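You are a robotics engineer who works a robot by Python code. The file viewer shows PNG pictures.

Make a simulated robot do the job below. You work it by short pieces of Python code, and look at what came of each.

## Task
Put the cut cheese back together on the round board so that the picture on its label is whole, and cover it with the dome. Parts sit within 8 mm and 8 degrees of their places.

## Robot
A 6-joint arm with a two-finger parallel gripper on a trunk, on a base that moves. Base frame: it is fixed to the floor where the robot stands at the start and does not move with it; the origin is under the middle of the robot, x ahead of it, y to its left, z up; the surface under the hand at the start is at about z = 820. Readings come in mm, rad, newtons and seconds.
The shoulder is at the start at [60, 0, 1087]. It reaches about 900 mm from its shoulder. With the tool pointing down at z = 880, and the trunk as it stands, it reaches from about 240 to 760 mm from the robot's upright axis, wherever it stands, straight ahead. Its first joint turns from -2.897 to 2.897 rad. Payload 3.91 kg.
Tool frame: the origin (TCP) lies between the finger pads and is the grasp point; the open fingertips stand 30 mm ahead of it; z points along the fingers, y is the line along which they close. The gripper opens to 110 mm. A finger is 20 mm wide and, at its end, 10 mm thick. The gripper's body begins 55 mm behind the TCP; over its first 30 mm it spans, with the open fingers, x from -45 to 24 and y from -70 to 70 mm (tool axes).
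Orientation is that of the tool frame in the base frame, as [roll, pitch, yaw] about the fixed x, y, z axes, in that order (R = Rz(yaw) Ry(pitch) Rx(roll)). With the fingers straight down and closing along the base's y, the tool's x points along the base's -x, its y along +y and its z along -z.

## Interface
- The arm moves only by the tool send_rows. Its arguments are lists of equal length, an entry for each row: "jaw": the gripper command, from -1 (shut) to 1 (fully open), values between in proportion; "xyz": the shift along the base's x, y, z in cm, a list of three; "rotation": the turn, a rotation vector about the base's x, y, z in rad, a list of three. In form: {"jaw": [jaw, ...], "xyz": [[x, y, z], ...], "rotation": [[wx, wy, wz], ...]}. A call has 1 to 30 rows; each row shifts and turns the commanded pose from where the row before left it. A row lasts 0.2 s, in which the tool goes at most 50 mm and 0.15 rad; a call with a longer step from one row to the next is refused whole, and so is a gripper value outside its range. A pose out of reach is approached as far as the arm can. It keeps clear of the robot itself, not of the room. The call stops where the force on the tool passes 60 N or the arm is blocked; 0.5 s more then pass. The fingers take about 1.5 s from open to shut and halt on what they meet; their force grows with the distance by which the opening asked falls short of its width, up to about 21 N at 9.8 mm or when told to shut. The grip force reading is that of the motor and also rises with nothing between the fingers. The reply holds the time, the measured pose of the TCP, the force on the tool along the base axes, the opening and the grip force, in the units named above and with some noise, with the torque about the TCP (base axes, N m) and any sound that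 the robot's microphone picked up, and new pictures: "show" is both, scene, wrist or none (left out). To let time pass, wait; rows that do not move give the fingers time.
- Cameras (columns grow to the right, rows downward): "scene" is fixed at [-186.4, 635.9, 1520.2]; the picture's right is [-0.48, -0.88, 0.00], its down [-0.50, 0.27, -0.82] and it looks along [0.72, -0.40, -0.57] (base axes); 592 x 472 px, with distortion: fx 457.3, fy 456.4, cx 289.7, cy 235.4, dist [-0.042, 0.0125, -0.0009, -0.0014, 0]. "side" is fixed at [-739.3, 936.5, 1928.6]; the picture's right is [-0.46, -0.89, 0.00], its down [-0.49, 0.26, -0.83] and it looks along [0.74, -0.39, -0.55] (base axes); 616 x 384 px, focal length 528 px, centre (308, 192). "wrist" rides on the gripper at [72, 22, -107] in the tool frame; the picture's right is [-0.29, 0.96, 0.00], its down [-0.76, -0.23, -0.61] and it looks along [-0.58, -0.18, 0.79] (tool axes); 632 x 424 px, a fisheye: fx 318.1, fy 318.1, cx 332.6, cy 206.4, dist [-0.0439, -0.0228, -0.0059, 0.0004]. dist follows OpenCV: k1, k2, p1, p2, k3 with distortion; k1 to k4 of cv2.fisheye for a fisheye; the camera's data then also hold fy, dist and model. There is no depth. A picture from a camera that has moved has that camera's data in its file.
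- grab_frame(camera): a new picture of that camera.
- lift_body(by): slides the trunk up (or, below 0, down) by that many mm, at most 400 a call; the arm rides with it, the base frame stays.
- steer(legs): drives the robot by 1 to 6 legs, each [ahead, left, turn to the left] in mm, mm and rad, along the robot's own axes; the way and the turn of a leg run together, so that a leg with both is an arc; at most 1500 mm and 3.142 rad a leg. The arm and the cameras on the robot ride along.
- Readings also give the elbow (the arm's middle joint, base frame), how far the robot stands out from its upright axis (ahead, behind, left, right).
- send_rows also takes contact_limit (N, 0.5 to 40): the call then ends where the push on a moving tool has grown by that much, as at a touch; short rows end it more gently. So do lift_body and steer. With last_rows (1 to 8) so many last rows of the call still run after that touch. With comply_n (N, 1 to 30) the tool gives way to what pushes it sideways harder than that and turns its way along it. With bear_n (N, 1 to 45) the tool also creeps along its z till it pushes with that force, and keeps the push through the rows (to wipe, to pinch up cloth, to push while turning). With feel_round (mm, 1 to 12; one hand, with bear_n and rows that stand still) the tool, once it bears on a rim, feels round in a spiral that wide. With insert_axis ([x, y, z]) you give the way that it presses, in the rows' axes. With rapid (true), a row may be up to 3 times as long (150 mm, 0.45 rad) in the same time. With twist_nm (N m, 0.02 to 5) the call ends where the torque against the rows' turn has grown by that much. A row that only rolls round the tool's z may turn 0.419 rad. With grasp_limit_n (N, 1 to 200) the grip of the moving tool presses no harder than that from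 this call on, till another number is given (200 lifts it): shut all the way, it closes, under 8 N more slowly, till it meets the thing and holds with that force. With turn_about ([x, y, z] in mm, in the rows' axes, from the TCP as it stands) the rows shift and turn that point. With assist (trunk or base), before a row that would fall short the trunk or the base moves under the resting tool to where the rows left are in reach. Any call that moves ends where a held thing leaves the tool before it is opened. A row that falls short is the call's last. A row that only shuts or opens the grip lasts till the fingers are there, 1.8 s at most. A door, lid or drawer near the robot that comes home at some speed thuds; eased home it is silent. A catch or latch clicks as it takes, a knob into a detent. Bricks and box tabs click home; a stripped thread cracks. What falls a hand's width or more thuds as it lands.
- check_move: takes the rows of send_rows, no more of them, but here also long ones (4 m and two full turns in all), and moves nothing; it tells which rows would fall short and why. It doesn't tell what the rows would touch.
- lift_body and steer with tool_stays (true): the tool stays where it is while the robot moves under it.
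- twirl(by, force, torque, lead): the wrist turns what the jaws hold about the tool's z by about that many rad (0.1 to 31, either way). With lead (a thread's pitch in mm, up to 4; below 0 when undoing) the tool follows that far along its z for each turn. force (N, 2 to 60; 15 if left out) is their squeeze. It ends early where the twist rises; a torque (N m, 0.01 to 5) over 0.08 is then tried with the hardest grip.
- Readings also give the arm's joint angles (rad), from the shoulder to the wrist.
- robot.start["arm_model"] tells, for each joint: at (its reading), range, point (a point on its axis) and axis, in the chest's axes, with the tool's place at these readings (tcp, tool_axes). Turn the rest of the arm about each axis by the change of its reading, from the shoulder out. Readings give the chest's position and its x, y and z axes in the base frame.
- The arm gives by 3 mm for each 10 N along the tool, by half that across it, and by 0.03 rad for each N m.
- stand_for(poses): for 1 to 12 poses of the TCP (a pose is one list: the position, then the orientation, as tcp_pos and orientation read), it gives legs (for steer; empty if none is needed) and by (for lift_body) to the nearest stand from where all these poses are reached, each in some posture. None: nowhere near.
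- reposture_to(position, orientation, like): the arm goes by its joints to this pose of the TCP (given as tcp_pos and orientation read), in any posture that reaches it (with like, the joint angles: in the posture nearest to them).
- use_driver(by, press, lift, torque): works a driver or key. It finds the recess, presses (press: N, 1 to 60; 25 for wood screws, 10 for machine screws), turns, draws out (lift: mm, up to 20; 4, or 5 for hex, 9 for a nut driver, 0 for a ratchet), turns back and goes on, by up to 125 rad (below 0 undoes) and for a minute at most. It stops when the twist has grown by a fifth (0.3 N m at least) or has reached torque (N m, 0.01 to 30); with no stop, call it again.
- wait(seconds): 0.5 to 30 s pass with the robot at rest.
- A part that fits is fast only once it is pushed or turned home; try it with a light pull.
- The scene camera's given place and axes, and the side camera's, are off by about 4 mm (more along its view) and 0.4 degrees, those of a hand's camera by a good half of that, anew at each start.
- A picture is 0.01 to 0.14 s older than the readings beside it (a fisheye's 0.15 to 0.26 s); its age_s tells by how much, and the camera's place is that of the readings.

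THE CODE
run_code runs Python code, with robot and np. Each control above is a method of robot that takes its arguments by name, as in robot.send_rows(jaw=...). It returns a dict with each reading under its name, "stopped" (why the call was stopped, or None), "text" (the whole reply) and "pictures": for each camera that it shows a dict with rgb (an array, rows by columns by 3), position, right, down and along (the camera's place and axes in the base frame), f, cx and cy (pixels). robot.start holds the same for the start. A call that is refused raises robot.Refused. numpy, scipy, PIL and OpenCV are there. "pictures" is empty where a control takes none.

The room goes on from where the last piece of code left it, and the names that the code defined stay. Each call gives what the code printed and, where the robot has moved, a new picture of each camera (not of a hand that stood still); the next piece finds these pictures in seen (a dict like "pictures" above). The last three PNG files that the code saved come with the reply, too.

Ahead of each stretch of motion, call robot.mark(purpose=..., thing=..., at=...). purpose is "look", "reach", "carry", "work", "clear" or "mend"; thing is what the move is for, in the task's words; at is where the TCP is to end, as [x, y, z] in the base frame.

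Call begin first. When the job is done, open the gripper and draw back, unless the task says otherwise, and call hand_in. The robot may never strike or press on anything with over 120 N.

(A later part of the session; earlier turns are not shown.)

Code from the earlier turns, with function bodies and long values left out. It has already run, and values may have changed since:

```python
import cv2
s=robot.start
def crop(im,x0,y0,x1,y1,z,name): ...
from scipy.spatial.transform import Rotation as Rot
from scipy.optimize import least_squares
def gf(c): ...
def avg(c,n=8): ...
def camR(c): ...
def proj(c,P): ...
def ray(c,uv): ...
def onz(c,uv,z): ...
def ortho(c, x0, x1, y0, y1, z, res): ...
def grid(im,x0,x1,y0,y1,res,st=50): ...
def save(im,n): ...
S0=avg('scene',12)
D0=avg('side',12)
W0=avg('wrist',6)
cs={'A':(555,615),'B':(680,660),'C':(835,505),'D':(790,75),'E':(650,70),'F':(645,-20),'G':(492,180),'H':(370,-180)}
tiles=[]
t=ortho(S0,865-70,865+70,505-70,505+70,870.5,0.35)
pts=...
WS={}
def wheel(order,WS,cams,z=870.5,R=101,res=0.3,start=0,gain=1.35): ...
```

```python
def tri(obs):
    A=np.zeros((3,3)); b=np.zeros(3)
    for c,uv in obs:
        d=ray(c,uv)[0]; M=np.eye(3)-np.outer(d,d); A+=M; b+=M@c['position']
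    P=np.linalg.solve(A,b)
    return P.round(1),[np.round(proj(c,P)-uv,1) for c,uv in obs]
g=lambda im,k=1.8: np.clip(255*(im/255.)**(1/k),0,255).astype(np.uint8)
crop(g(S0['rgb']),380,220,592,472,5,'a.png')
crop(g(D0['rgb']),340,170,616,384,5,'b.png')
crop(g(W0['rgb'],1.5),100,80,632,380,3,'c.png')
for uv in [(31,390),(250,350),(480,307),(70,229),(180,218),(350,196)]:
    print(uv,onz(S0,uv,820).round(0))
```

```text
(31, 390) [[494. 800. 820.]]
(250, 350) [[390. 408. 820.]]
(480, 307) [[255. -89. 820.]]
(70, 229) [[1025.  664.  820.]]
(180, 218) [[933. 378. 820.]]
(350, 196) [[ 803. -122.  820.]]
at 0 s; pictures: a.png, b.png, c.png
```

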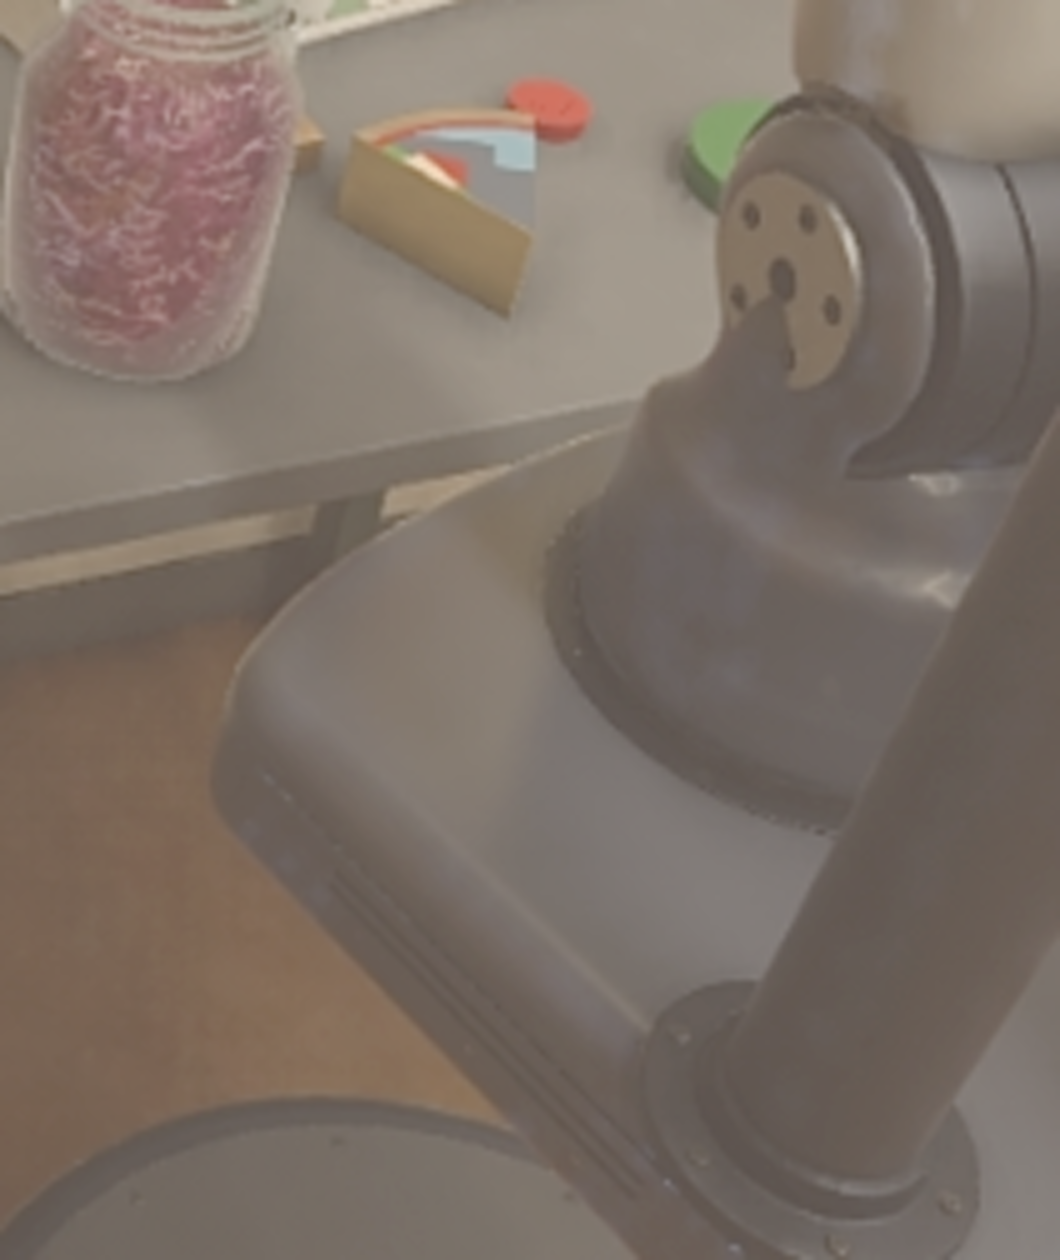

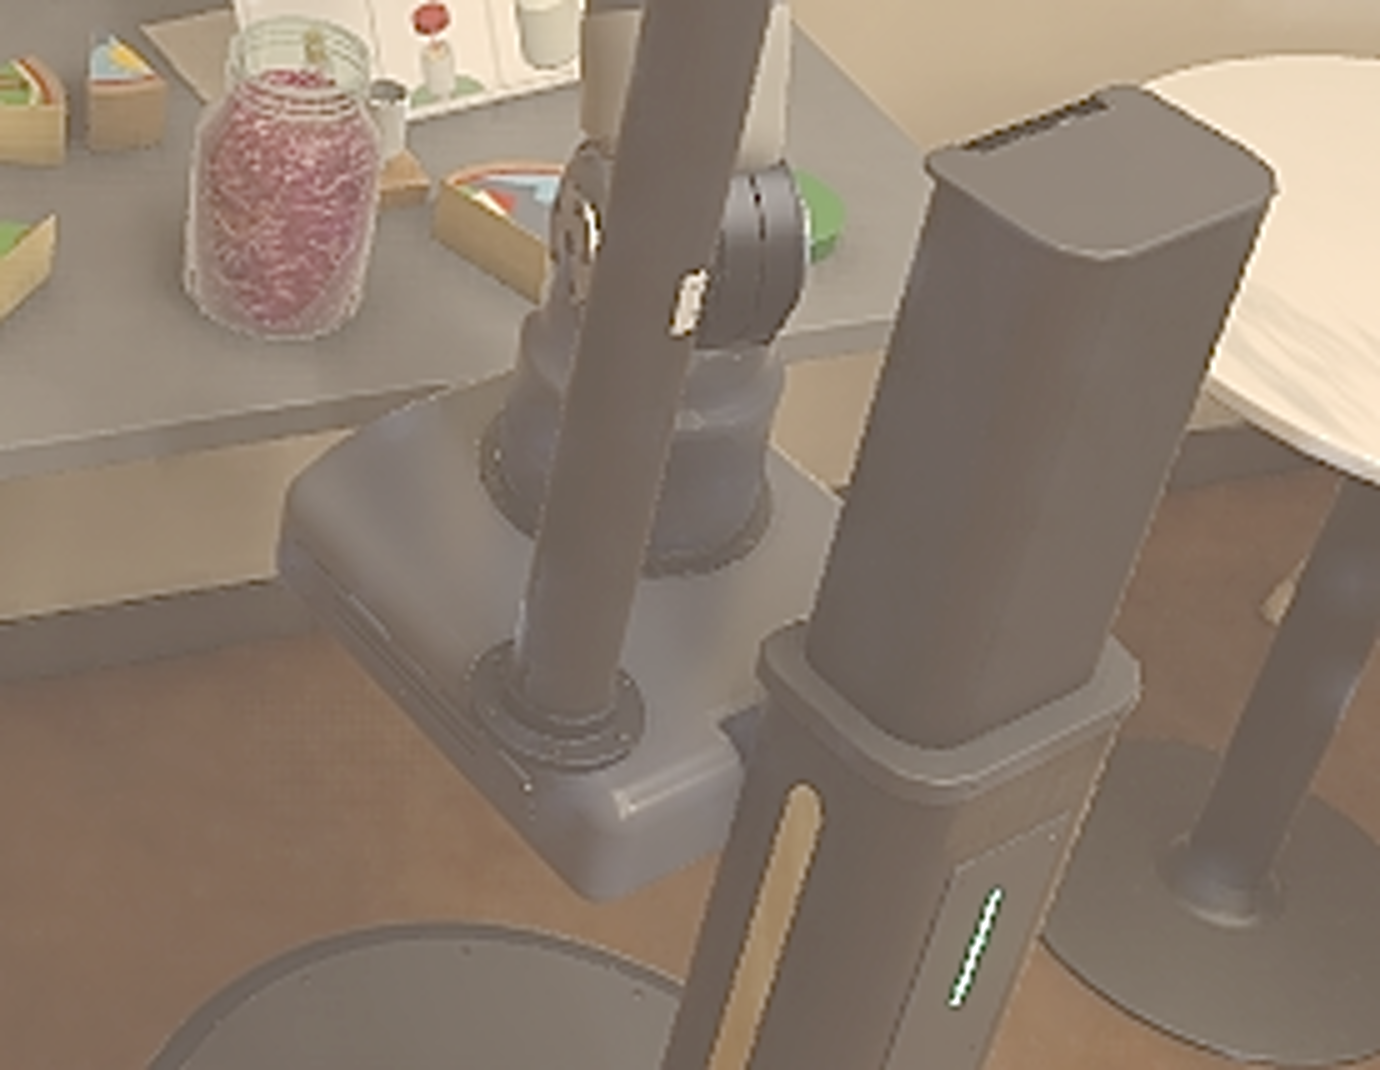

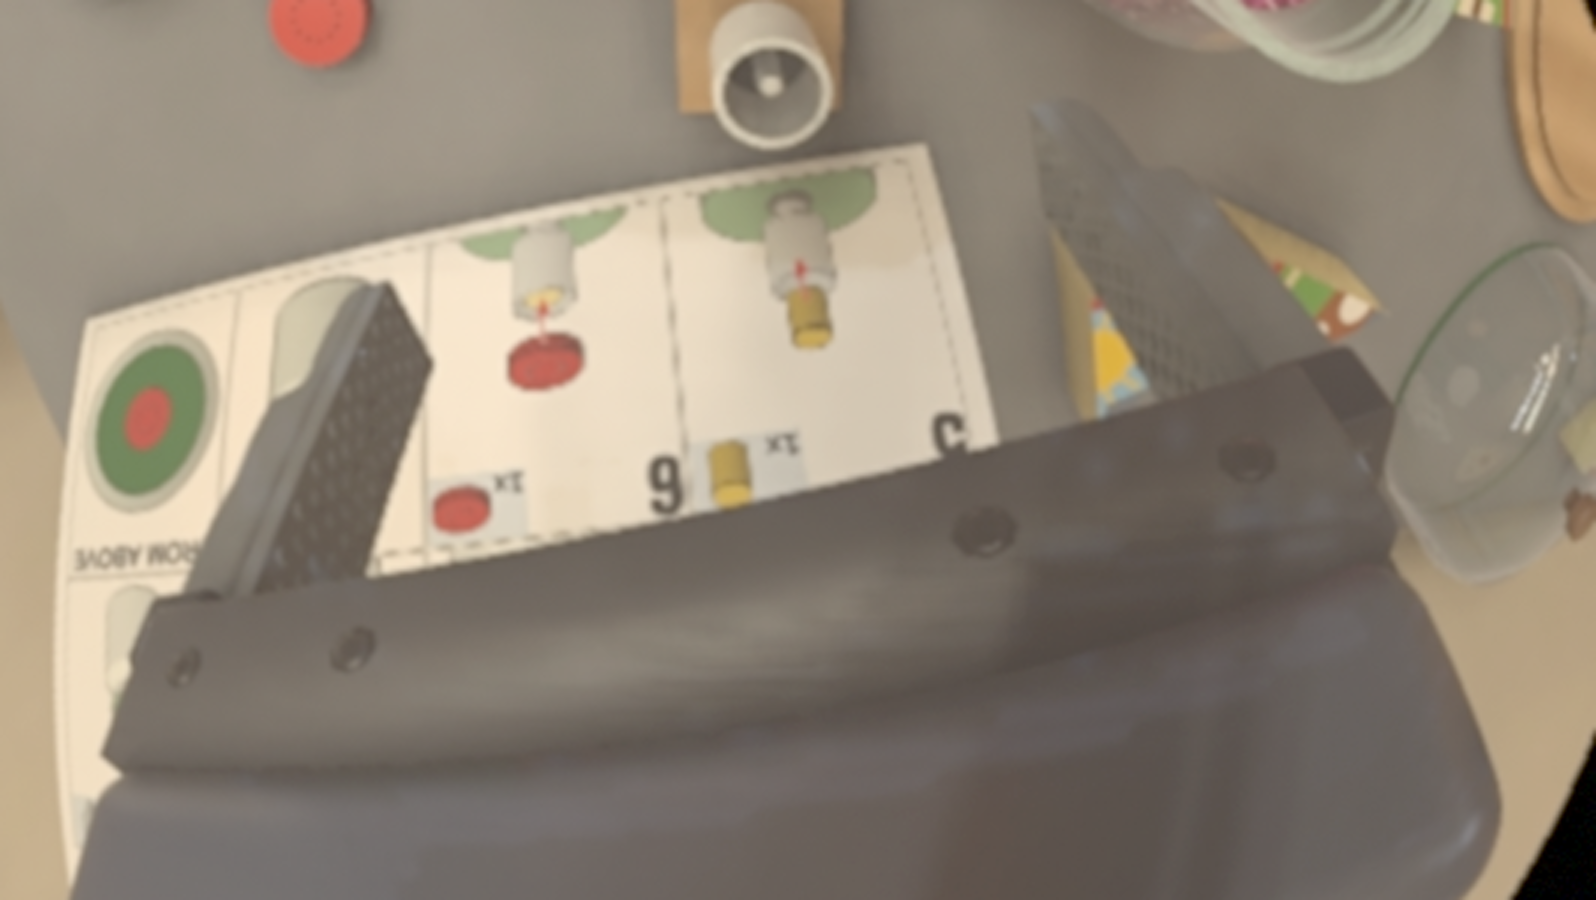

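```python
sa=lambda c,r:(380+c/5-.4,220+r/5-.4); sb=lambda c,r:(340+c/5-.4,170+r/5-.4)
print('shelf corner low',tri([(S0,sa(213,790)),(D0,sb(277,570))]))
print('shelf corner top',tri([(S0,sa(245,670)),(D0,sb(293,485))]))
print('shoulder disc',tri([(S0,sa(782,280)),(D0,sb(578,243))]))
print('ring screw',tri([(S0,sa(578,652)),(D0,sb(497,455))]))
print('base screw',tri([(S0,sa(338,1140)),(D0,sb(467,950))]))
for uv in [sa(245,670),sa(380,535),sa(500,465),sa(610,425)]: print(onz(S0,uv,915).round(0))
print('leg', onz(S0,sa(300,620),0).round(0), onz(S0,(135,415),0).round(0))
# circles
def fitc(P):
    r=least_squares(lambda p:np.hypot(P[:,0]-p[0],P[:,1]-p[1])-p[2],[*P[:,:2].mean(0),100]); return r.x.round(1),np.abs(r.fun).max().round(1)
sc=lambda L:np.array([(160+c/7-.43,175+r/7-.43) for c,r in L])
inner=sc([(122,890),(150,980),(250,1065),(430,1103),(600,1070),(740,990),(817,860),(790,750),(150,795)])
outer=sc([(62,920),(110,755),(280,652),(520,611),(740,670),(878,850),(440,1168),(200,1105),(700,1095)])
dome=sc([(118,500),(200,568),(380,603),(560,572),(680,490),(450,260),(250,295),(640,305)])
for z in (835,840,845): print(z,fitc(onz(S0,inner,z)),fitc(onz(S0,outer,z-5)))
print('dome',fitc(onz(S0,dome,821)))
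cd=fitc(onz(S0,dome,821))[0]
for nm,uv in [('knob top',(381,105)),('knob bottom',(383,168))]:
    uv=sc([uv])[0]; zz=np.arange(880,1050,1.); e=[np.linalg.norm(proj(S0,[cd[0],cd[1],z])-uv) for z in zz]; print(nm,zz[np.argmin(e)],min(e))
print('knob width',(424-338)/7*np.linalg.norm(np.array([cd[0],cd[1],960])-S0['position'])/457)
# board heights
B=onz(S0,sc([(440,1198)])[0],820)[0]
for nm,uv in [('rim top',(440,1168))]:
    uv=sc([uv])[0]; zz=np.arange(820,860,.5); e=[np.linalg.norm(proj(S0,[B[0],B[1],z])-uv) for z in zz]; print(nm,zz[np.argmin(e)],min(e))
print('jar top',tri([(S0,(260+785/5,170+215/5)),(W0,(530,37))]))
print('airlock top',tri([(D0,sb(383,95)),(W0,(100+772/3,80+92/3))]))
print('red cap',tri([(S0,sa(549,102)),(W0,(100+318/3,80+18/3))]))
```

```text
shelf corner low (array([159.3, 175.4, 845.2]), [array([-1.1,  1. ]), array([ 0.7, -0.6])])
shelf corner top (array([160.9, 171.5, 907.3]), [array([-0.4,  0.4]), array([ 0.2, -0.2])])
shoulder disc (array([  99.1,   47.8, 1077.8]), [array([ 0. , -0.2]), array([-0. ,  0.1])])
ring screw (array([ 97.7,  83.6, 937.1]), [array([ 1.7, -2.5]), array([-1. ,  1.5])])
base screw (array([ 237.8, -128.2,  243.6]), [array([-0.8,  0.6]), array([ 0.6, -0.4])])
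[[157. 176. 915.]]
[[180.  89. 915.]]
[[185.  22. 915.]]
[[179. -33. 915.]]
leg [[ 695. -601.    0.]] [[983. 654.   0.]]
835 (array([546.1, 391.3, 109.6]), np.float64(1.1)) (array([546.9, 393.1, 129. ]), np.float64(4.8))
840 (array([540.7, 393. , 108.8]), np.float64(1.1)) (array([541.6, 394.8, 128.1]), np.float64(4.7))
845 (array([535.4, 394.8, 108. ]), np.float64(1.1)) (array([536.3, 396.6, 127.1]), np.float64(4.7))
dome (array([800.6, 312.3, 117. ]), np.float64(1.7))
knob top 959.0 0.36008231952150077
knob bottom 932.0 0.3759081612210259
knob width 31.725944351821873
rim top 832.5 0.5362242804160485
jar top (array([408.2, -12.4, 998.6]), [array([2.9, 2.4]), array([ 7.6, 10.1])])
airlock top (array([ 472.5, -138. ,  898.3]), [array([1.7, 0.8]), array([5.7, 4.3])])
red cap (array([ 406.9, -292.4,  838.9]), [array([1.9, 0. ]), array([3.6, 1.3])])
at 0 s; pictures: none, as the robot has not moved
```

```python
crop(g(S0['rgb']),0,320,440,472,3.5,'a.png')
crop(g(S0['rgb'],1.3),340,0,592,260,5,'b.png')
crop(g(D0['rgb'],1.3),340,0,616,230,5,'c.png')
```

```text
at 0 s; pictures: a.png, b.png, c.png
```

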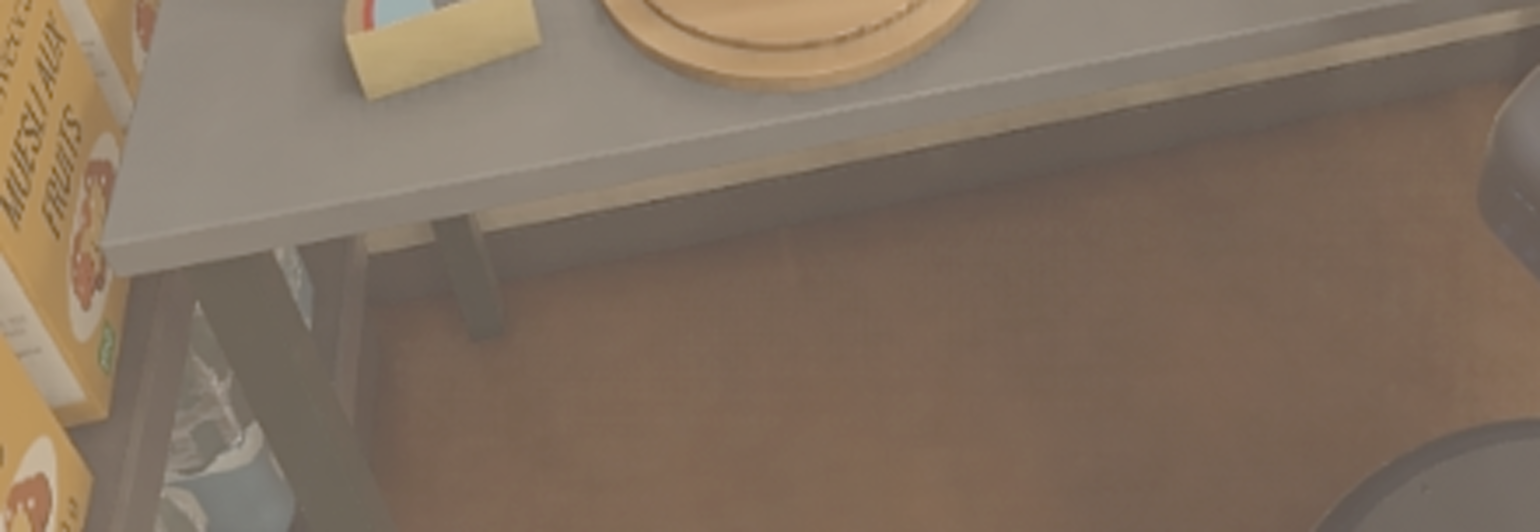

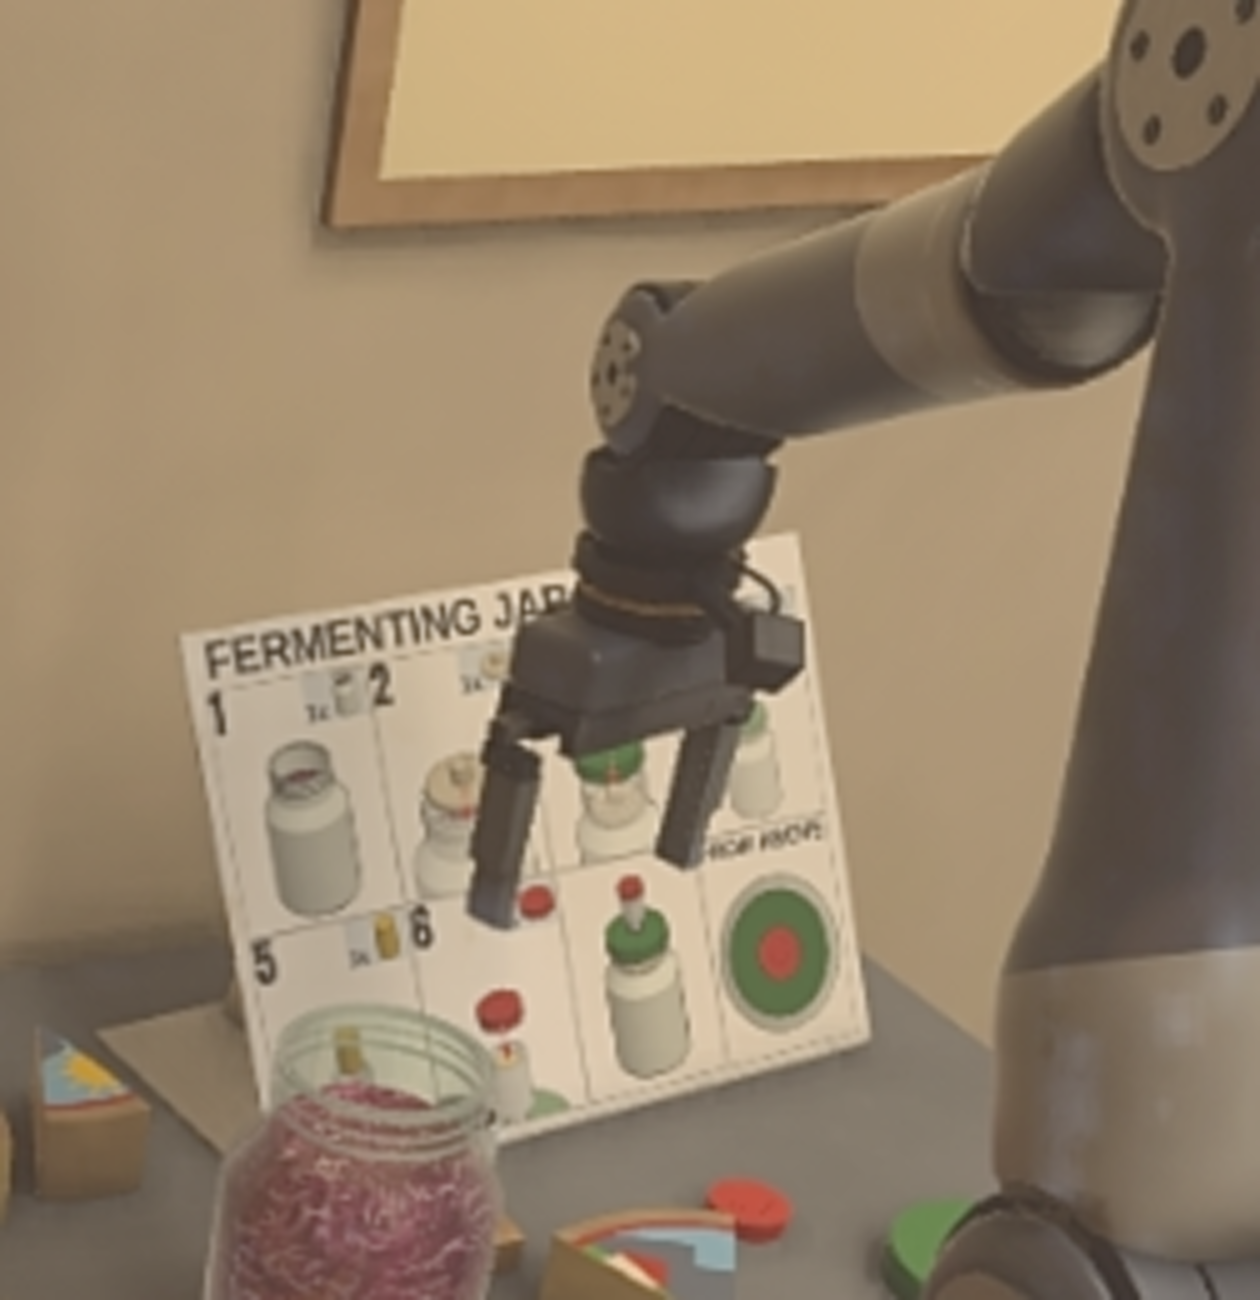

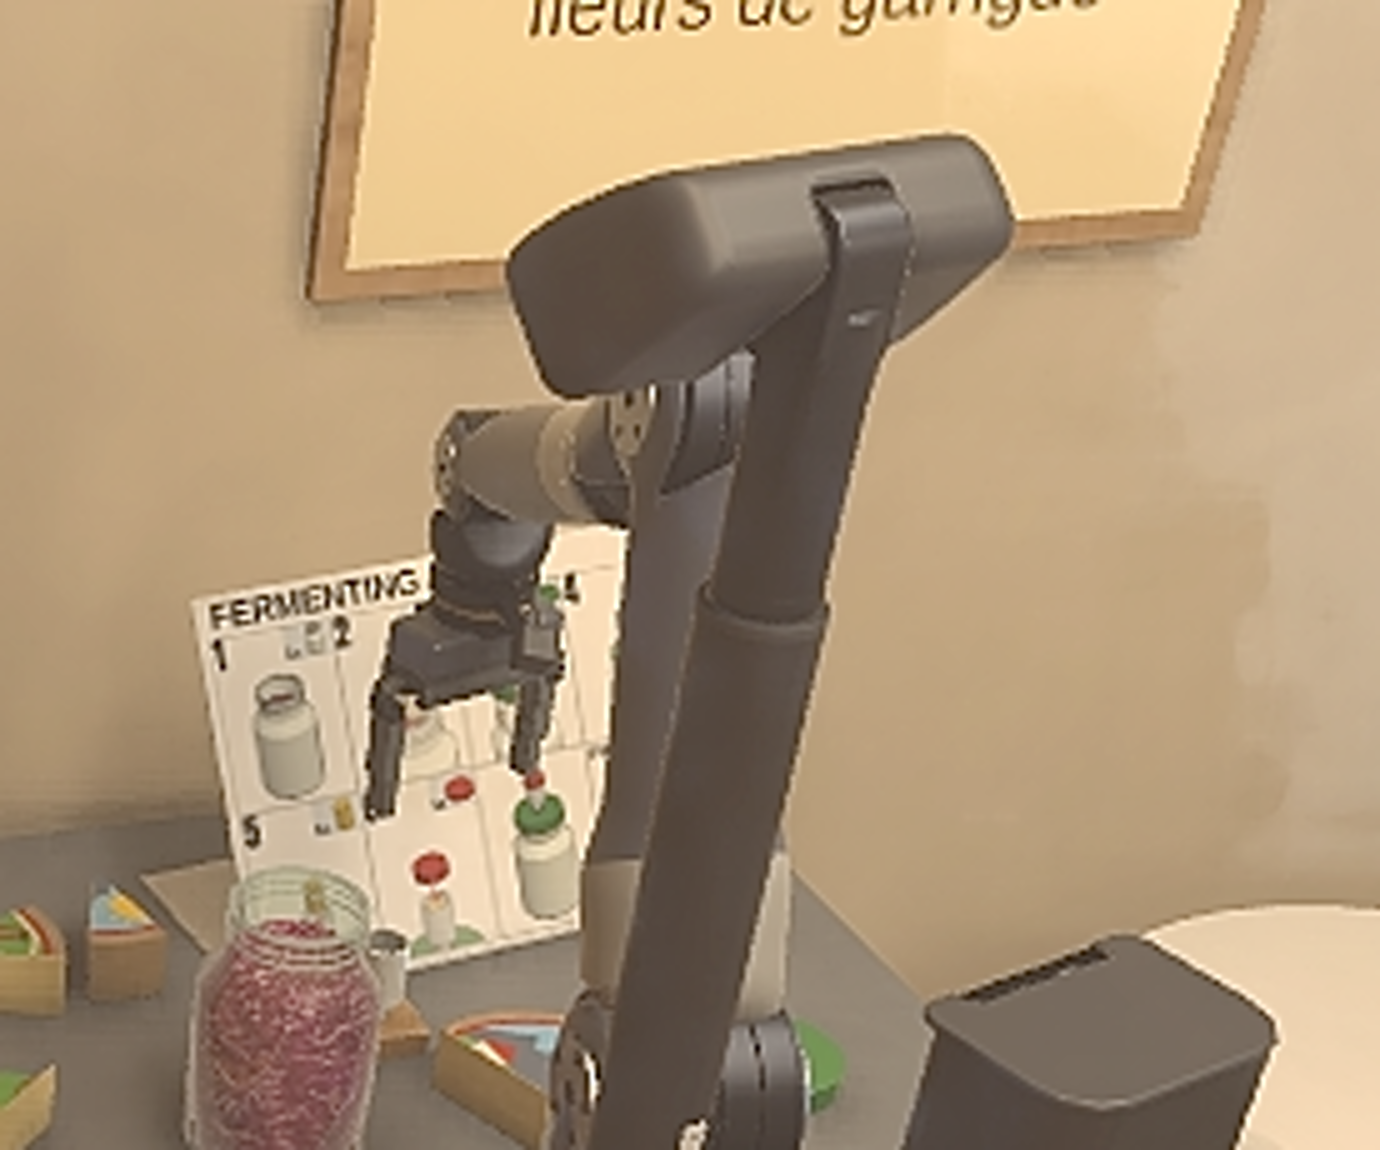

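```python
def uv_(P): 
    P=np.atleast_2d(P); return np.c_[0.259*P[:,0]+0.966*P[:,1],0.966*P[:,0]-0.259*P[:,1]].round(0)
f1=lambda c,r:(c/3.5-.36,320+r/3.5-.36)
for p in [(400,305),(780,228),(1100,160),(1480,85),(487,340)]:
    P=onz(S0,f1(*p),0); print('floor',P.round(0),uv_(P))
fb=lambda c,r:(340+c/5-.4,r/5-.4)
P,e=tri([(S0,fb(326,227)),(D0,fb(310,302))]); print('frame',P,e,uv_(P))
P,e=tri([(S0,fb(181,634)),(D0,fb(191,598))]); print('card top',P,e,uv_(P))
print('card bottom L',onz(W0,(100+927/3,80+145/3),820).round(0),'R',onz(W0,(100+87/3,80+319/3),820).round(0),onz(S0,fb(872,1042),820).round(0))
T=np.array(s['tcp_pos'])
for sy in(1,-1):
    for sx in (-10,10):
        P=T+[sx,sy*55,-30]
        print(sx,sy,'scene',((proj(S0,P)-[340,0]+.4)*5).round(0),'side',((proj(D0,P)-[340,0]+.4)*5).round(0),'wrist',((proj(W0,P)-[100,80]+.33)*3).round(0))
```

```text
floor [[1057.  716.    0.]] [[966. 836.]]
floor [[954. 313.   0.]] [[550. 841.]]
floor [[862. -57.   0.]] [[168. 847.]]
floor [[ 731. -534.    0.]] [[-326.  844.]]
floor [[969. 643.   0.]] [[872. 769.]]
frame [ 795.6 -258.9 1251.8] [array([0.1, 0.1]), array([-0.1, -0.1])] [[-44. 836.]]
card top [ 685.1  -94.  1091.3] [array([-0.4, -0.4]), array([0.3, 0.3])] [[ 87. 686.]]
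card bottom L [[535. -88. 820.]] R [[ 491. -511.  820.]] [[ 506. -513.  820.]]
-10 1 scene [536. 936.] side [412. 822.] wrist [1027.  103.]
10 1 scene [504. 917.] side [393. 809.] wrist [1041.  211.]
-10 -1 scene [709. 881.] side [542. 784.] wrist [384. 275.]
10 -1 scene [676. 864.] side [523. 772.] wrist [432. 364.]
at 0 s; pictures: none, as the robot has not moved
```

```python
R0=Rot.from_matrix(np.diag([-1.,1,-1]))
def ori(yaw,tilt=0):   # yaw deg about base z; tilt>0: hand leans toward tool +x
    return Rot.from_euler('z',yaw,degrees=True)*Rot.from_euler('y',-tilt,degrees=True)*R0
ST={'r':s,'yaw':0.0,'tilt':0.0,'jaw':110.0}
def jw(mm): return float(np.clip(mm/55-1,-1,1))
def upd(r,pr=True):
    ST['r']=r
    if pr: print('t',r['time_s'],'tcp',r['tcp_pos'],'ori',r['orientation'],'F',r['contact_force'],'T',r['ft_torque'],'w',r['grip_width'],r['gripper_force'],'q',r['joint angles'],'stop',r['stopped'])
    return r
def cur():
    r=ST['r']; return np.array(r['tcp_pos'],float),Rot.from_euler('xyz',r['orientation'])
def curyt():
    p,R=cur(); M=R.as_matrix(); y=np.degrees(np.arctan2(-M[0,1],M[1,1])); y=ST['yaw']+(y-ST['yaw']+180)%360-180
    return y,ST['tilt']
def plan(wps,v=38,w=0.135,acc=0.34,blend=30,p0=None,R_0=None):
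    """wps: list of (pos,yaw,tilt,jaw_mm). smooth rows"""
    p,R=cur(); y,t=curyt()
    if p0 is not None: p=np.array(p0,float)
    if R_0 is not None: R=R_0
    K=[np.r_[p,y,t,ST['jaw']]]+[np.r_[np.array(a,float),b,c,d] for a,b,c,d in wps]
    cost=lambda d:max(np.linalg.norm(d[:3])/v,np.radians(np.hypot(d[3],d[4]))/w,1e-6)
    pts=[K[0]]
    for i in range(1,len(K)-1):
        a,b,c=K[i-1],K[i],K[i+1]
        la,lc=np.linalg.norm((b-a)[:3]),np.linalg.norm((c-b)[:3])
        fa=min(.45,blend/max(la,1e-6)); fc=min(.45,blend/max(lc,1e-6))
        A=b+(a-b)*fa; C=b+(c-b)*fc
        for u in np.linspace(0,1,9): pts.append((1-u)**2*A+2*u*(1-u)*b+u*u*C)
    pts.append(K[-1]); pts=np.array(pts)
    L=np.r_[0,np.cumsum([cost(d) for d in np.diff(pts,axis=0)])]
    n=1
    while True:
        sp=np.array([min(1,acc*(i+1),acc*(n-i)*0.8) for i in range(n)])
        if sp.sum()>=L[-1]: break
        n+=1
    ss=np.cumsum(sp)*L[-1]/sp.sum()
    Q=np.array([np.interp(ss,L,pts[:,j]) for j in range(6)]).T
    rows={'jaw':[],'xyz':[],'rotation':[]}
    E=R*ori(y,t).inv()
    for i,q in enumerate(Q):
        Rn=Rot.from_rotvec(E.as_rotvec()*(1-(i+1)/n))*ori(q[3],q[4])
        rows['xyz'].append(((q[:3]-p)/10).tolist()); rows['rotation'].append((Rn*R.inv()).as_rotvec().tolist()); rows['jaw'].append(jw(q[5]) if q[5]>0 else -1.0)
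        p,R=q[:3],Rn
    return rows,K[-1]
def go(wps,check=False,pr=True,kw={},**k):
    rows,K=plan(wps,**k); n=len(rows['jaw'])
    if check:
        print(n,'rows',robot.check_move(**{a:b[:30] for a,b in rows.items()})['text']); return
    for i in range(0,n,30):
        r=robot.send_rows(**{a:b[i:i+30] for a,b in rows.items()},**kw)
        if r['stopped']: break
    ST['yaw'],ST['tilt'],ST['jaw']=K[3],K[4],K[5]
    upd(r,pr)
    if r['stopped'] or 'short' in r['text'] or 'sound' in r['text'] or 'hear' in r['text']: print(r['text'])
    return r
print(ori(0,10).as_matrix().round(2))
wp=[([381,-186.5,945],-19,0,110)]
go(wp,check=True)
robot.mark(purpose='reach',thing='cheese wedge with the roof',at=[381,-186.5,860])
r=go(wp); print(r['text'])
W1=avg('wrist',6); S1=avg('scene',6)
save(grid(ortho(W1,270,480,-300,-80,870.5,0.2),270,480,-300,-80,0.2,10),'a.png')
```

```text
[[-0.98  0.    0.17]
 [ 0.    1.    0.  ]
 [-0.17  0.   -0.98]]
6 rows every row is in reach
t 1.7 tcp [380.2, -186.3, 943.6] ori [3.138, -0.005, 2.808] F [-0.1, 0.5, -1.1] T [0.01, 0.02, 0.05] w 109.9 0.1 q [0.532, 0.545, 0.0, 1.841, 0.005, 0.759, -0.202] stop None
time_s: 1.7
tcp_pos: [380.2, -186.3, 943.6]
orientation: [3.138, -0.005, 2.808]
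contact_force: [-0.1, 0.5, -1.1]
ft_torque: [0.01, 0.02, 0.05]
grip_width: 109.9
gripper_force: 0.1
joint angles: [0.532, 0.545, 0.0, 1.841, 0.005, 0.759, -0.202]
elbow: [201.0, -85.0, 1413.0]
joints allow a turn about the tool's z of: [3.142, -2.793]
trunk travel left (down, up): [-527.0, 63.0]
robot x, y, heading: [-2.2, 2.6, 0.001]
stands out: [440.0, 296.0, 296.0, 296.0]
chest position: [1.4, -0.2, 1086.9]
chest axes: [[1.0, 0.0, -0.0005], [0.0, 1.0, 0.0], [0.0005, 0.0, 1.0]]
at 2 s; pictures: scene, wrist, side, a.png
```

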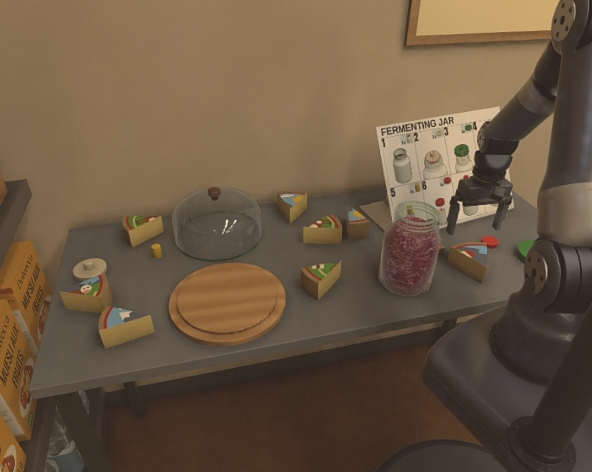

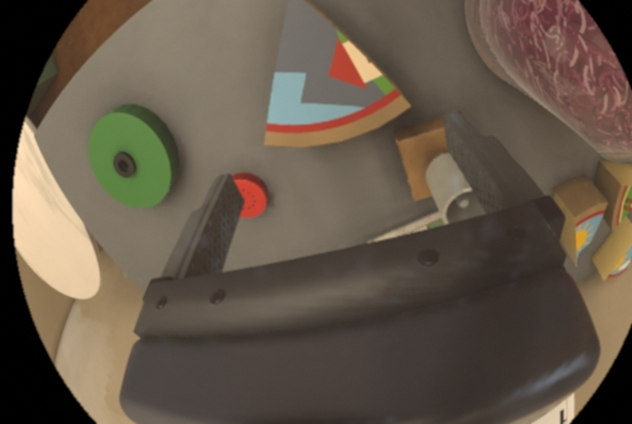

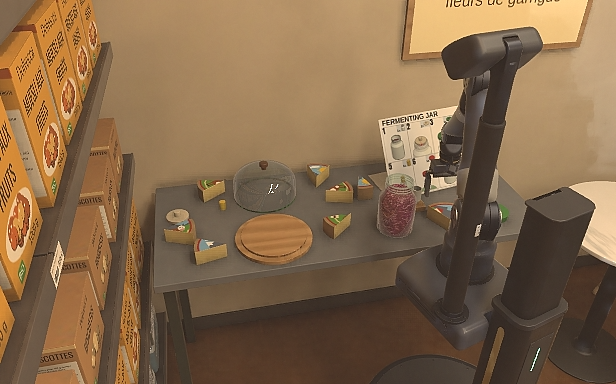

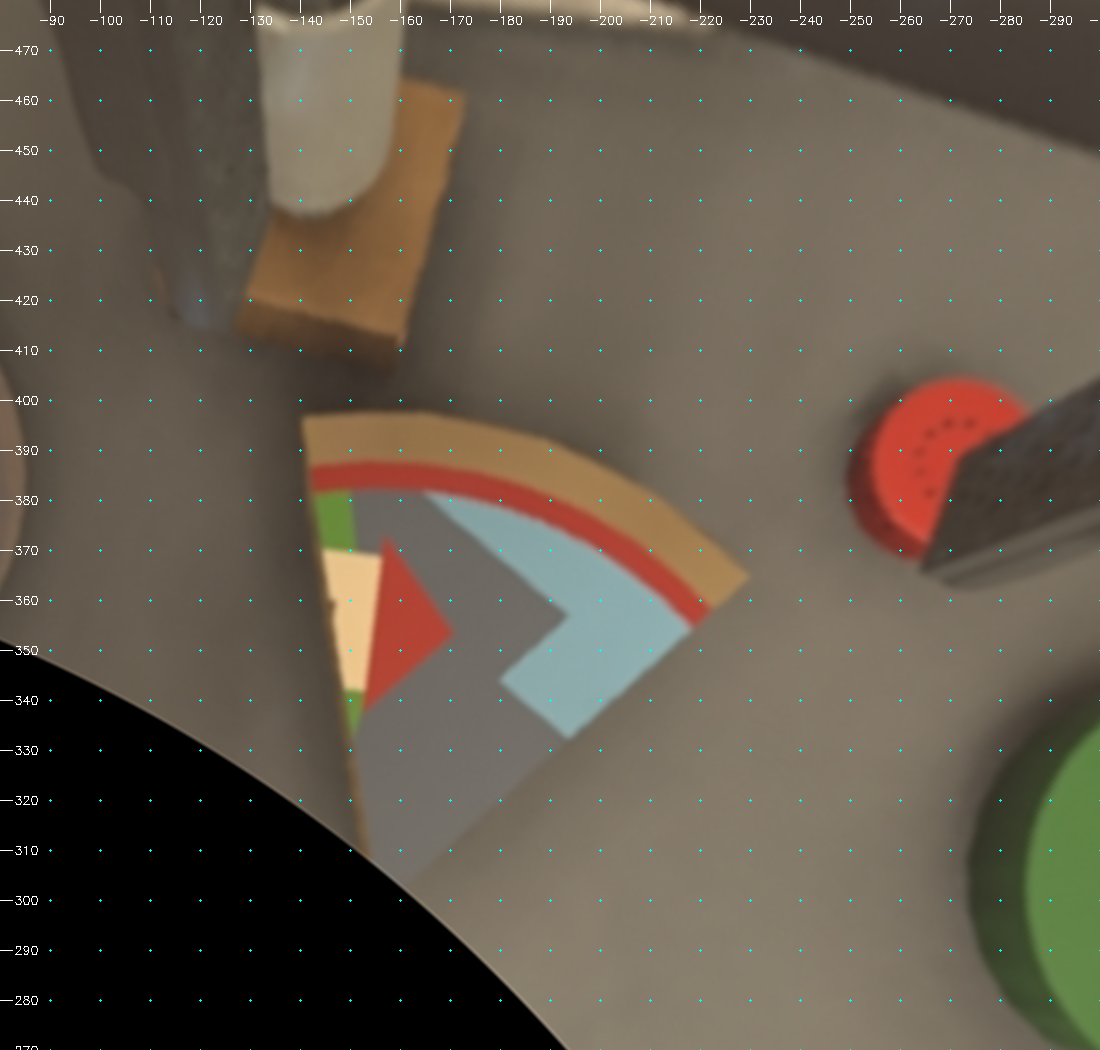

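```python
from scipy.ndimage import map_coordinates, gaussian_filter1d
RR=[99.5,89.5,84.3]; ZT=870.8
def u2(a): return np.array([np.cos(a),np.sin(a)])
def samp(c,P):
    uv=proj(c,P); H,W=c['rgb'].shape[:2]
    ok=(uv[...,0]>1)&(uv[...,0]<W-2)&(uv[...,1]>1)&(uv[...,1]<H-2)
    im=c['rgb'].astype(float)
    return np.stack([map_coordinates(im[...,k],[uv[...,1],uv[...,0]],order=1,mode='nearest') for k in range(3)],-1),ok
def edgepts(c,w,z,rng=3.0,kinds=('s0','s1','R','ro','ri'),mask=None):
    out=[]; ap=np.array(w['ap']); th,ww=w['th'],w['w']
    items=[]
    for kd,sg in(('s0',-1),('s1',1)):
        if kd in kinds:
            a=th+sg*ww/2
            for r in np.arange(8,98,2.): items.append((kd,ap+r*u2(a),u2(a+sg*np.pi/2)))
    for kd,r in zip(('R','ro','ri'),RR):
        if kd in kinds:
            for a in np.arange(th-ww/2+.04,th+ww/2-.04,.03): items.append((kd,ap+r*u2(a),u2(a)))
    for kd,p,n in items:
        rg=min(rng,3.0) if kd in('ro','ri') else rng
        ts=np.arange(-rg-1,rg+1.01,.1)
        P=np.c_[p[None]+ts[:,None]*n[None],np.full(len(ts),z)]
        v,ok=samp(c,P)
        if not ok.all(): continue
        if mask is not None:
            uv=proj(c,P[[0,-1]]).round().astype(int)
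            if mask[uv[:,1],uv[:,0]].any(): continue
        d=gaussian_filter1d(v,4,axis=0,order=1)*10
        if kd=='ro': gsc=d[:,1]
        elif kd=='ri': gsc=d[:,0]-d[:,1]; gsc=-d[:,1]
        else: gsc=np.linalg.norm(d,axis=1)
        i=np.argmax(gsc[8:-8])+8
        if gsc[i]<7 or i in(8,len(ts)-9): continue
        out.append((kd,P[i,:2],gsc[i]))
    return out
def fitw(c,w,z=None,fixw=False,freeR=False,mask=None,rngs=(5,3,1.5,1.2),kinds=('s0','s1','R','ro','ri'),pr=True):
    z=z or ZT; w=dict(w)
    for rng in rngs:
        E=edgepts(c,w,z,rng,kinds,mask); kd=np.array([e[0] for e in E]); P=np.array([e[1] for e in E]); G=np.minimum(np.array([e[2] for e in E])/25,1)**.5
        def res(x):
            d=P-x[:2]; r=np.hypot(*d.T); o=np.zeros(len(P))
            for k,sg in(('s0',-1),('s1',1)): m=kd==k; o[m]=d[m]@u2(x[2]+sg*x[3]/2+sg*np.pi/2)
            for j,k in enumerate(('R','ro','ri')): m=kd==k; o[m]=r[m]-x[4+j]
            return np.r_[o*G,(x[3]-w['w'])*(3000 if fixw else 0),(x[4:]-RR)*(0.05 if freeR else 30)]
        f=least_squares(res,np.r_[w['ap'],w['th'],w['w'],RR],loss='cauchy',f_scale=.4)
        x=f.x; w.update(ap=x[:2],th=x[2],w=w['w'] if fixw else x[3],z=z)
    if pr: print('ap',x[:2].round(1),'th',np.degrees(x[2]).round(2),'w',np.degrees(x[3]).round(2),'R',x[4:].round(1),'n',{k:int((kd==k).sum()) for k in kinds},'mad',np.median(abs(f.fun)).round(2),'chord',chord(w).round(1))
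    w['E']=P
    return w
def chord(w): return np.array(w['ap'])+RR[0]*np.cos(w['w']/2)*u2(w['th'])
def cw(w): return 2*RR[0]*np.sin(w['w']/2)
def show(c,ws,z=None,cen=None,half=80,res=0.2,name='a.png',gain=1.2,st=20):
    z=z or ZT
    if cen is None: cen=ws[0]['ap']+55*u2(ws[0]['th'])
    x0,x1,y0,y1=cen[0]-half,cen[0]+half,cen[1]-half,cen[1]+half
    im=np.clip(ortho(c,x0,x1,y0,y1,z,res)*gain,0,255).astype(np.uint8); im=grid(im,x0,x1,y0,y1,res,st)
    px=lambda P:np.c_[(y1-P[:,1])/res,(x1-P[:,0])/res].round().astype(np.int32)
    for w in ws:
        A=np.linspace(w['th']-w['w']/2,w['th']+w['w']/2,20)
        cv2.polylines(im,[px(np.vstack([w['ap'],w['ap']+RR[0]*u2(A).T]))],True,(255,0,255),1)
        if 'E' in w:
            for p in px(w['E']): cv2.circle(im,tuple(int(v) for v in p),1,(255,255,255),-1)
    if name: save(im,name)
    return im
h=dict(ap=np.array([298.,-157]),th=np.radians(-19.4),w=np.radians(57))
h=fitw(W1,h,freeR=True); show(W1,[h])
h0=fitw(W0,h,fixw=True)
```

```text
ap [ 298.1 -155.4] th -19.66 w 57.11 R [99.3 89.5 84.2] n {'s0': 43, 's1': 42, 'R': 31, 'ro': 31, 'ri': 31} mad 0.07 chord [ 380.4 -184.8]
ap [ 298.4 -156.4] th -19.47 w 57.11 R [99.5 89.5 84.3] n {'s0': 19, 's1': 18, 'R': 31, 'ro': 31, 'ri': 31} mad 0.09 chord [ 380.8 -185.5]
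at 2 s; pictures: a.png
```

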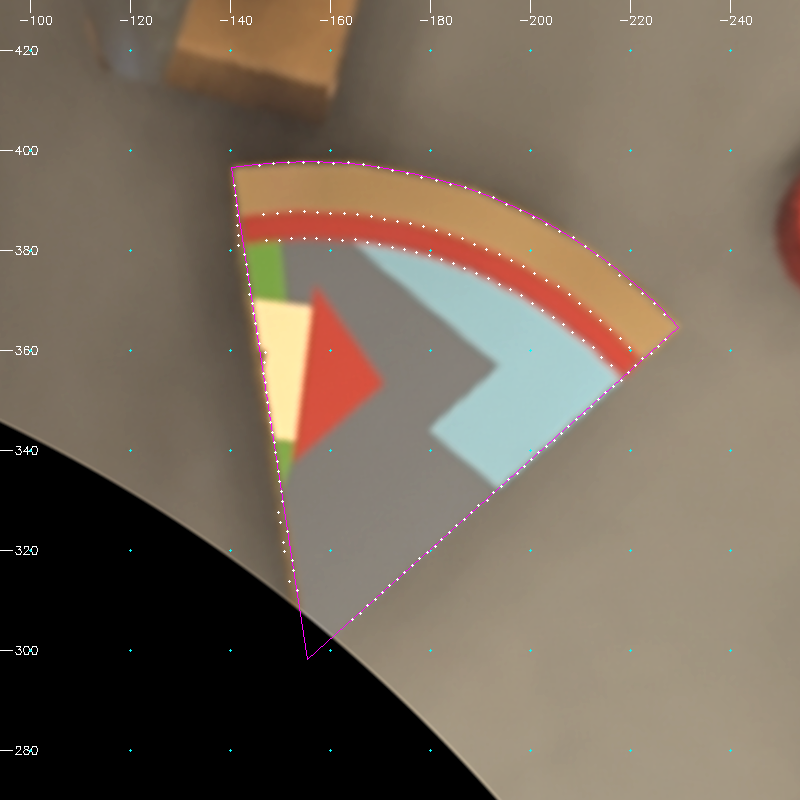

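```python
WW={'H':h}
ZG=859.0
c=chord(h); yaw=np.degrees(h['th'])
go([([c[0],c[1],ZG],yaw,0,110)],v=30)
def grip(mm):
    r=robot.send_rows(jaw=[-1.0 if mm<=0 else jw(mm)],xyz=[[0,0,0]],rotation=[[0,0,0]]); ST['jaw']=mm; return upd(r)
W2=avg('wrist',4); h2=fitw(W2,h,fixw=True)
grip(0)
W3=avg('wrist',4); h3=fitw(W3,h,fixw=True); show(W3,[h3])
```

```text
t 3.4 tcp [383.0, -193.3, 897.6] ori [-3.068, 0.004, 2.784] F [-1.5, -0.1, 7.0] T [-0.36, 0.15, -0.02] w 109.9 0.1 q [0.496, 0.661, 0.0, 1.854, -0.126, 0.616, -0.035] stop stopped in row 6: the force on the tool passed its limit at 66 N (the readings are from after the stop); the commanded pose is now the measured one
time_s: 3.4
tcp_pos: [383.0, -193.3, 897.6]
orientation: [-3.068, 0.004, 2.784]
contact_force: [-1.5, -0.1, 7.0]
ft_torque: [-0.36, 0.15, -0.02]
grip_width: 109.9
gripper_force: 0.1
joint angles: [0.496, 0.661, 0.0, 1.854, -0.126, 0.616, -0.035]
elbow: [236.0, -94.6, 1393.6]
joints allow a turn about the tool's z of: [2.967, -2.967]
trunk travel left (down, up): [-529.0, 61.0]
robot x, y, heading: [-2.1, 2.4, 0.001]
stands out: [445.0, 296.0, 296.0, 296.0]
chest position: [1.2, -0.3, 1086.6]
chest axes: [[1.0, -0.0002, -0.0002], [0.0002, 1.0, -0.0001], [0.0002, 0.0001, 1.0]]
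stops so far: 1, the hardest at 66 N
stopped in row 6: the force on the tool passed its limit at 66 N (the readings are from after the stop); the commanded pose is now the measured one
ap [ 302.1 -153.8] th -19.98 w 57.11 R [99.5 89.5 84.3] n {'s0': 0, 's1': 1, 'R': 3, 'ro': 0, 'ri': 1} mad 0.0 chord [ 384.2 -183.6]
t 5.2 tcp [383.5, -189.3, 901.8] ori [-3.084, 0.011, 2.79] F [0.8, 0.9, 11.2] T [0.04, -0.05, -0.01] w 0.0 14.8 q [0.501, 0.649, 0.0, 1.859, -0.094, 0.614, -0.073] stop None
ap [ 299.4 -155.8] th -19.21 w 57.11 R [99.5 89.5 84.3] n {'s0': 2, 's1': 0, 'R': 7, 'ro': 3, 'ri': 9} mad 0.25 chord [ 381.9 -184.6]
at 5 s; hardest force stop 66 N; pictures: scene, wrist, side, a.png
```

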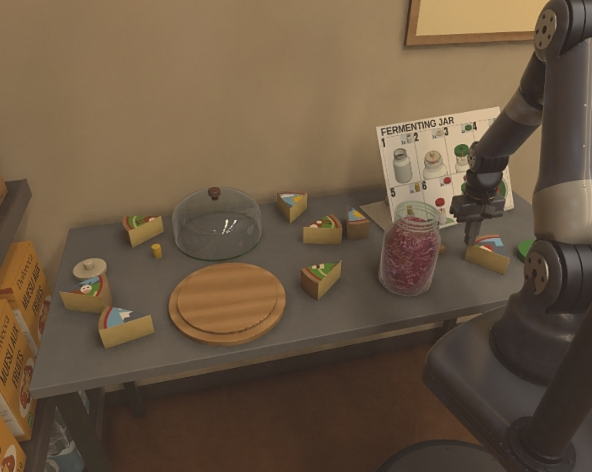

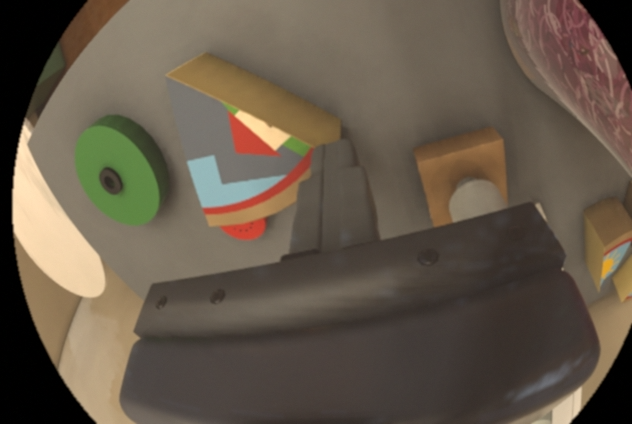

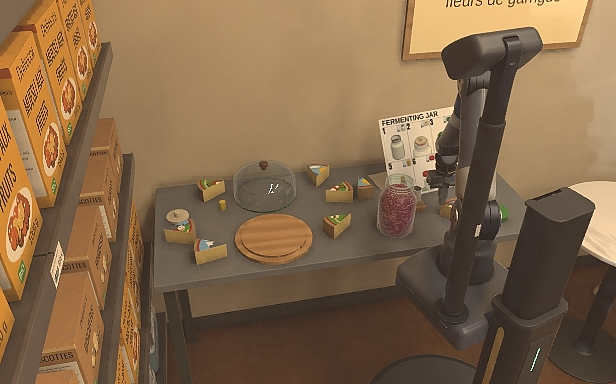

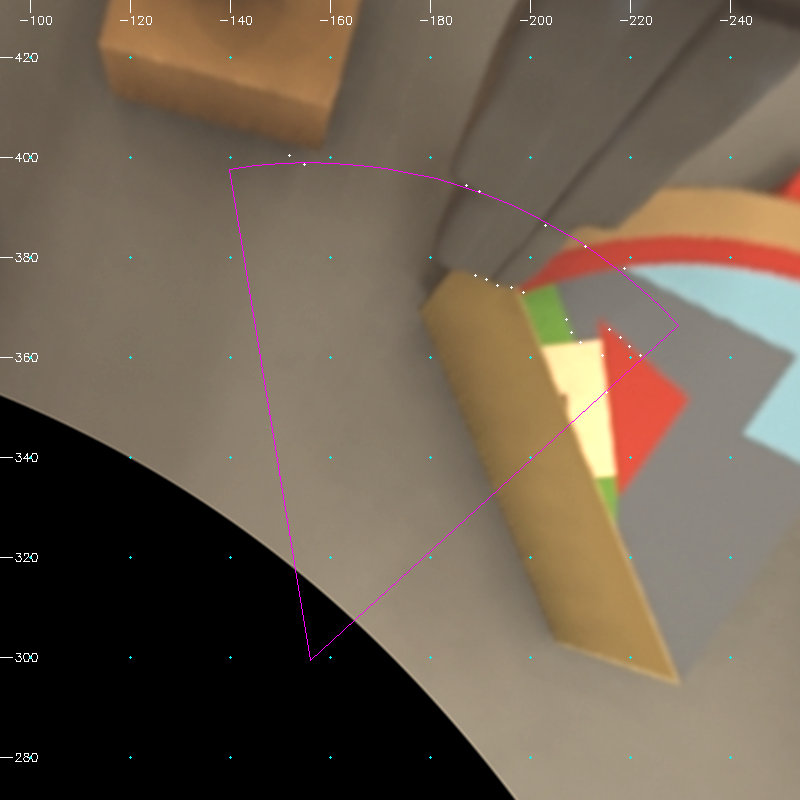

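```python
save(cv2.resize(W2['rgb'],None,fx=2,fy=2,interpolation=cv2.INTER_CUBIC),'a.png')
show(W2,[h],half=100,name='b.png',cen=[360,-190])
S3=avg('scene',6)
def cr(c): return cv2.resize(g(c['rgb'],1.4)[150:300,410:550],None,fx=4,fy=4,interpolation=cv2.INTER_CUBIC)
save(np.hstack([cr(S1),cr(S3)]),'c.png')
ST0=dict(ST)
```

```text
at 5 s; pictures: a.png, b.png, c.png
```

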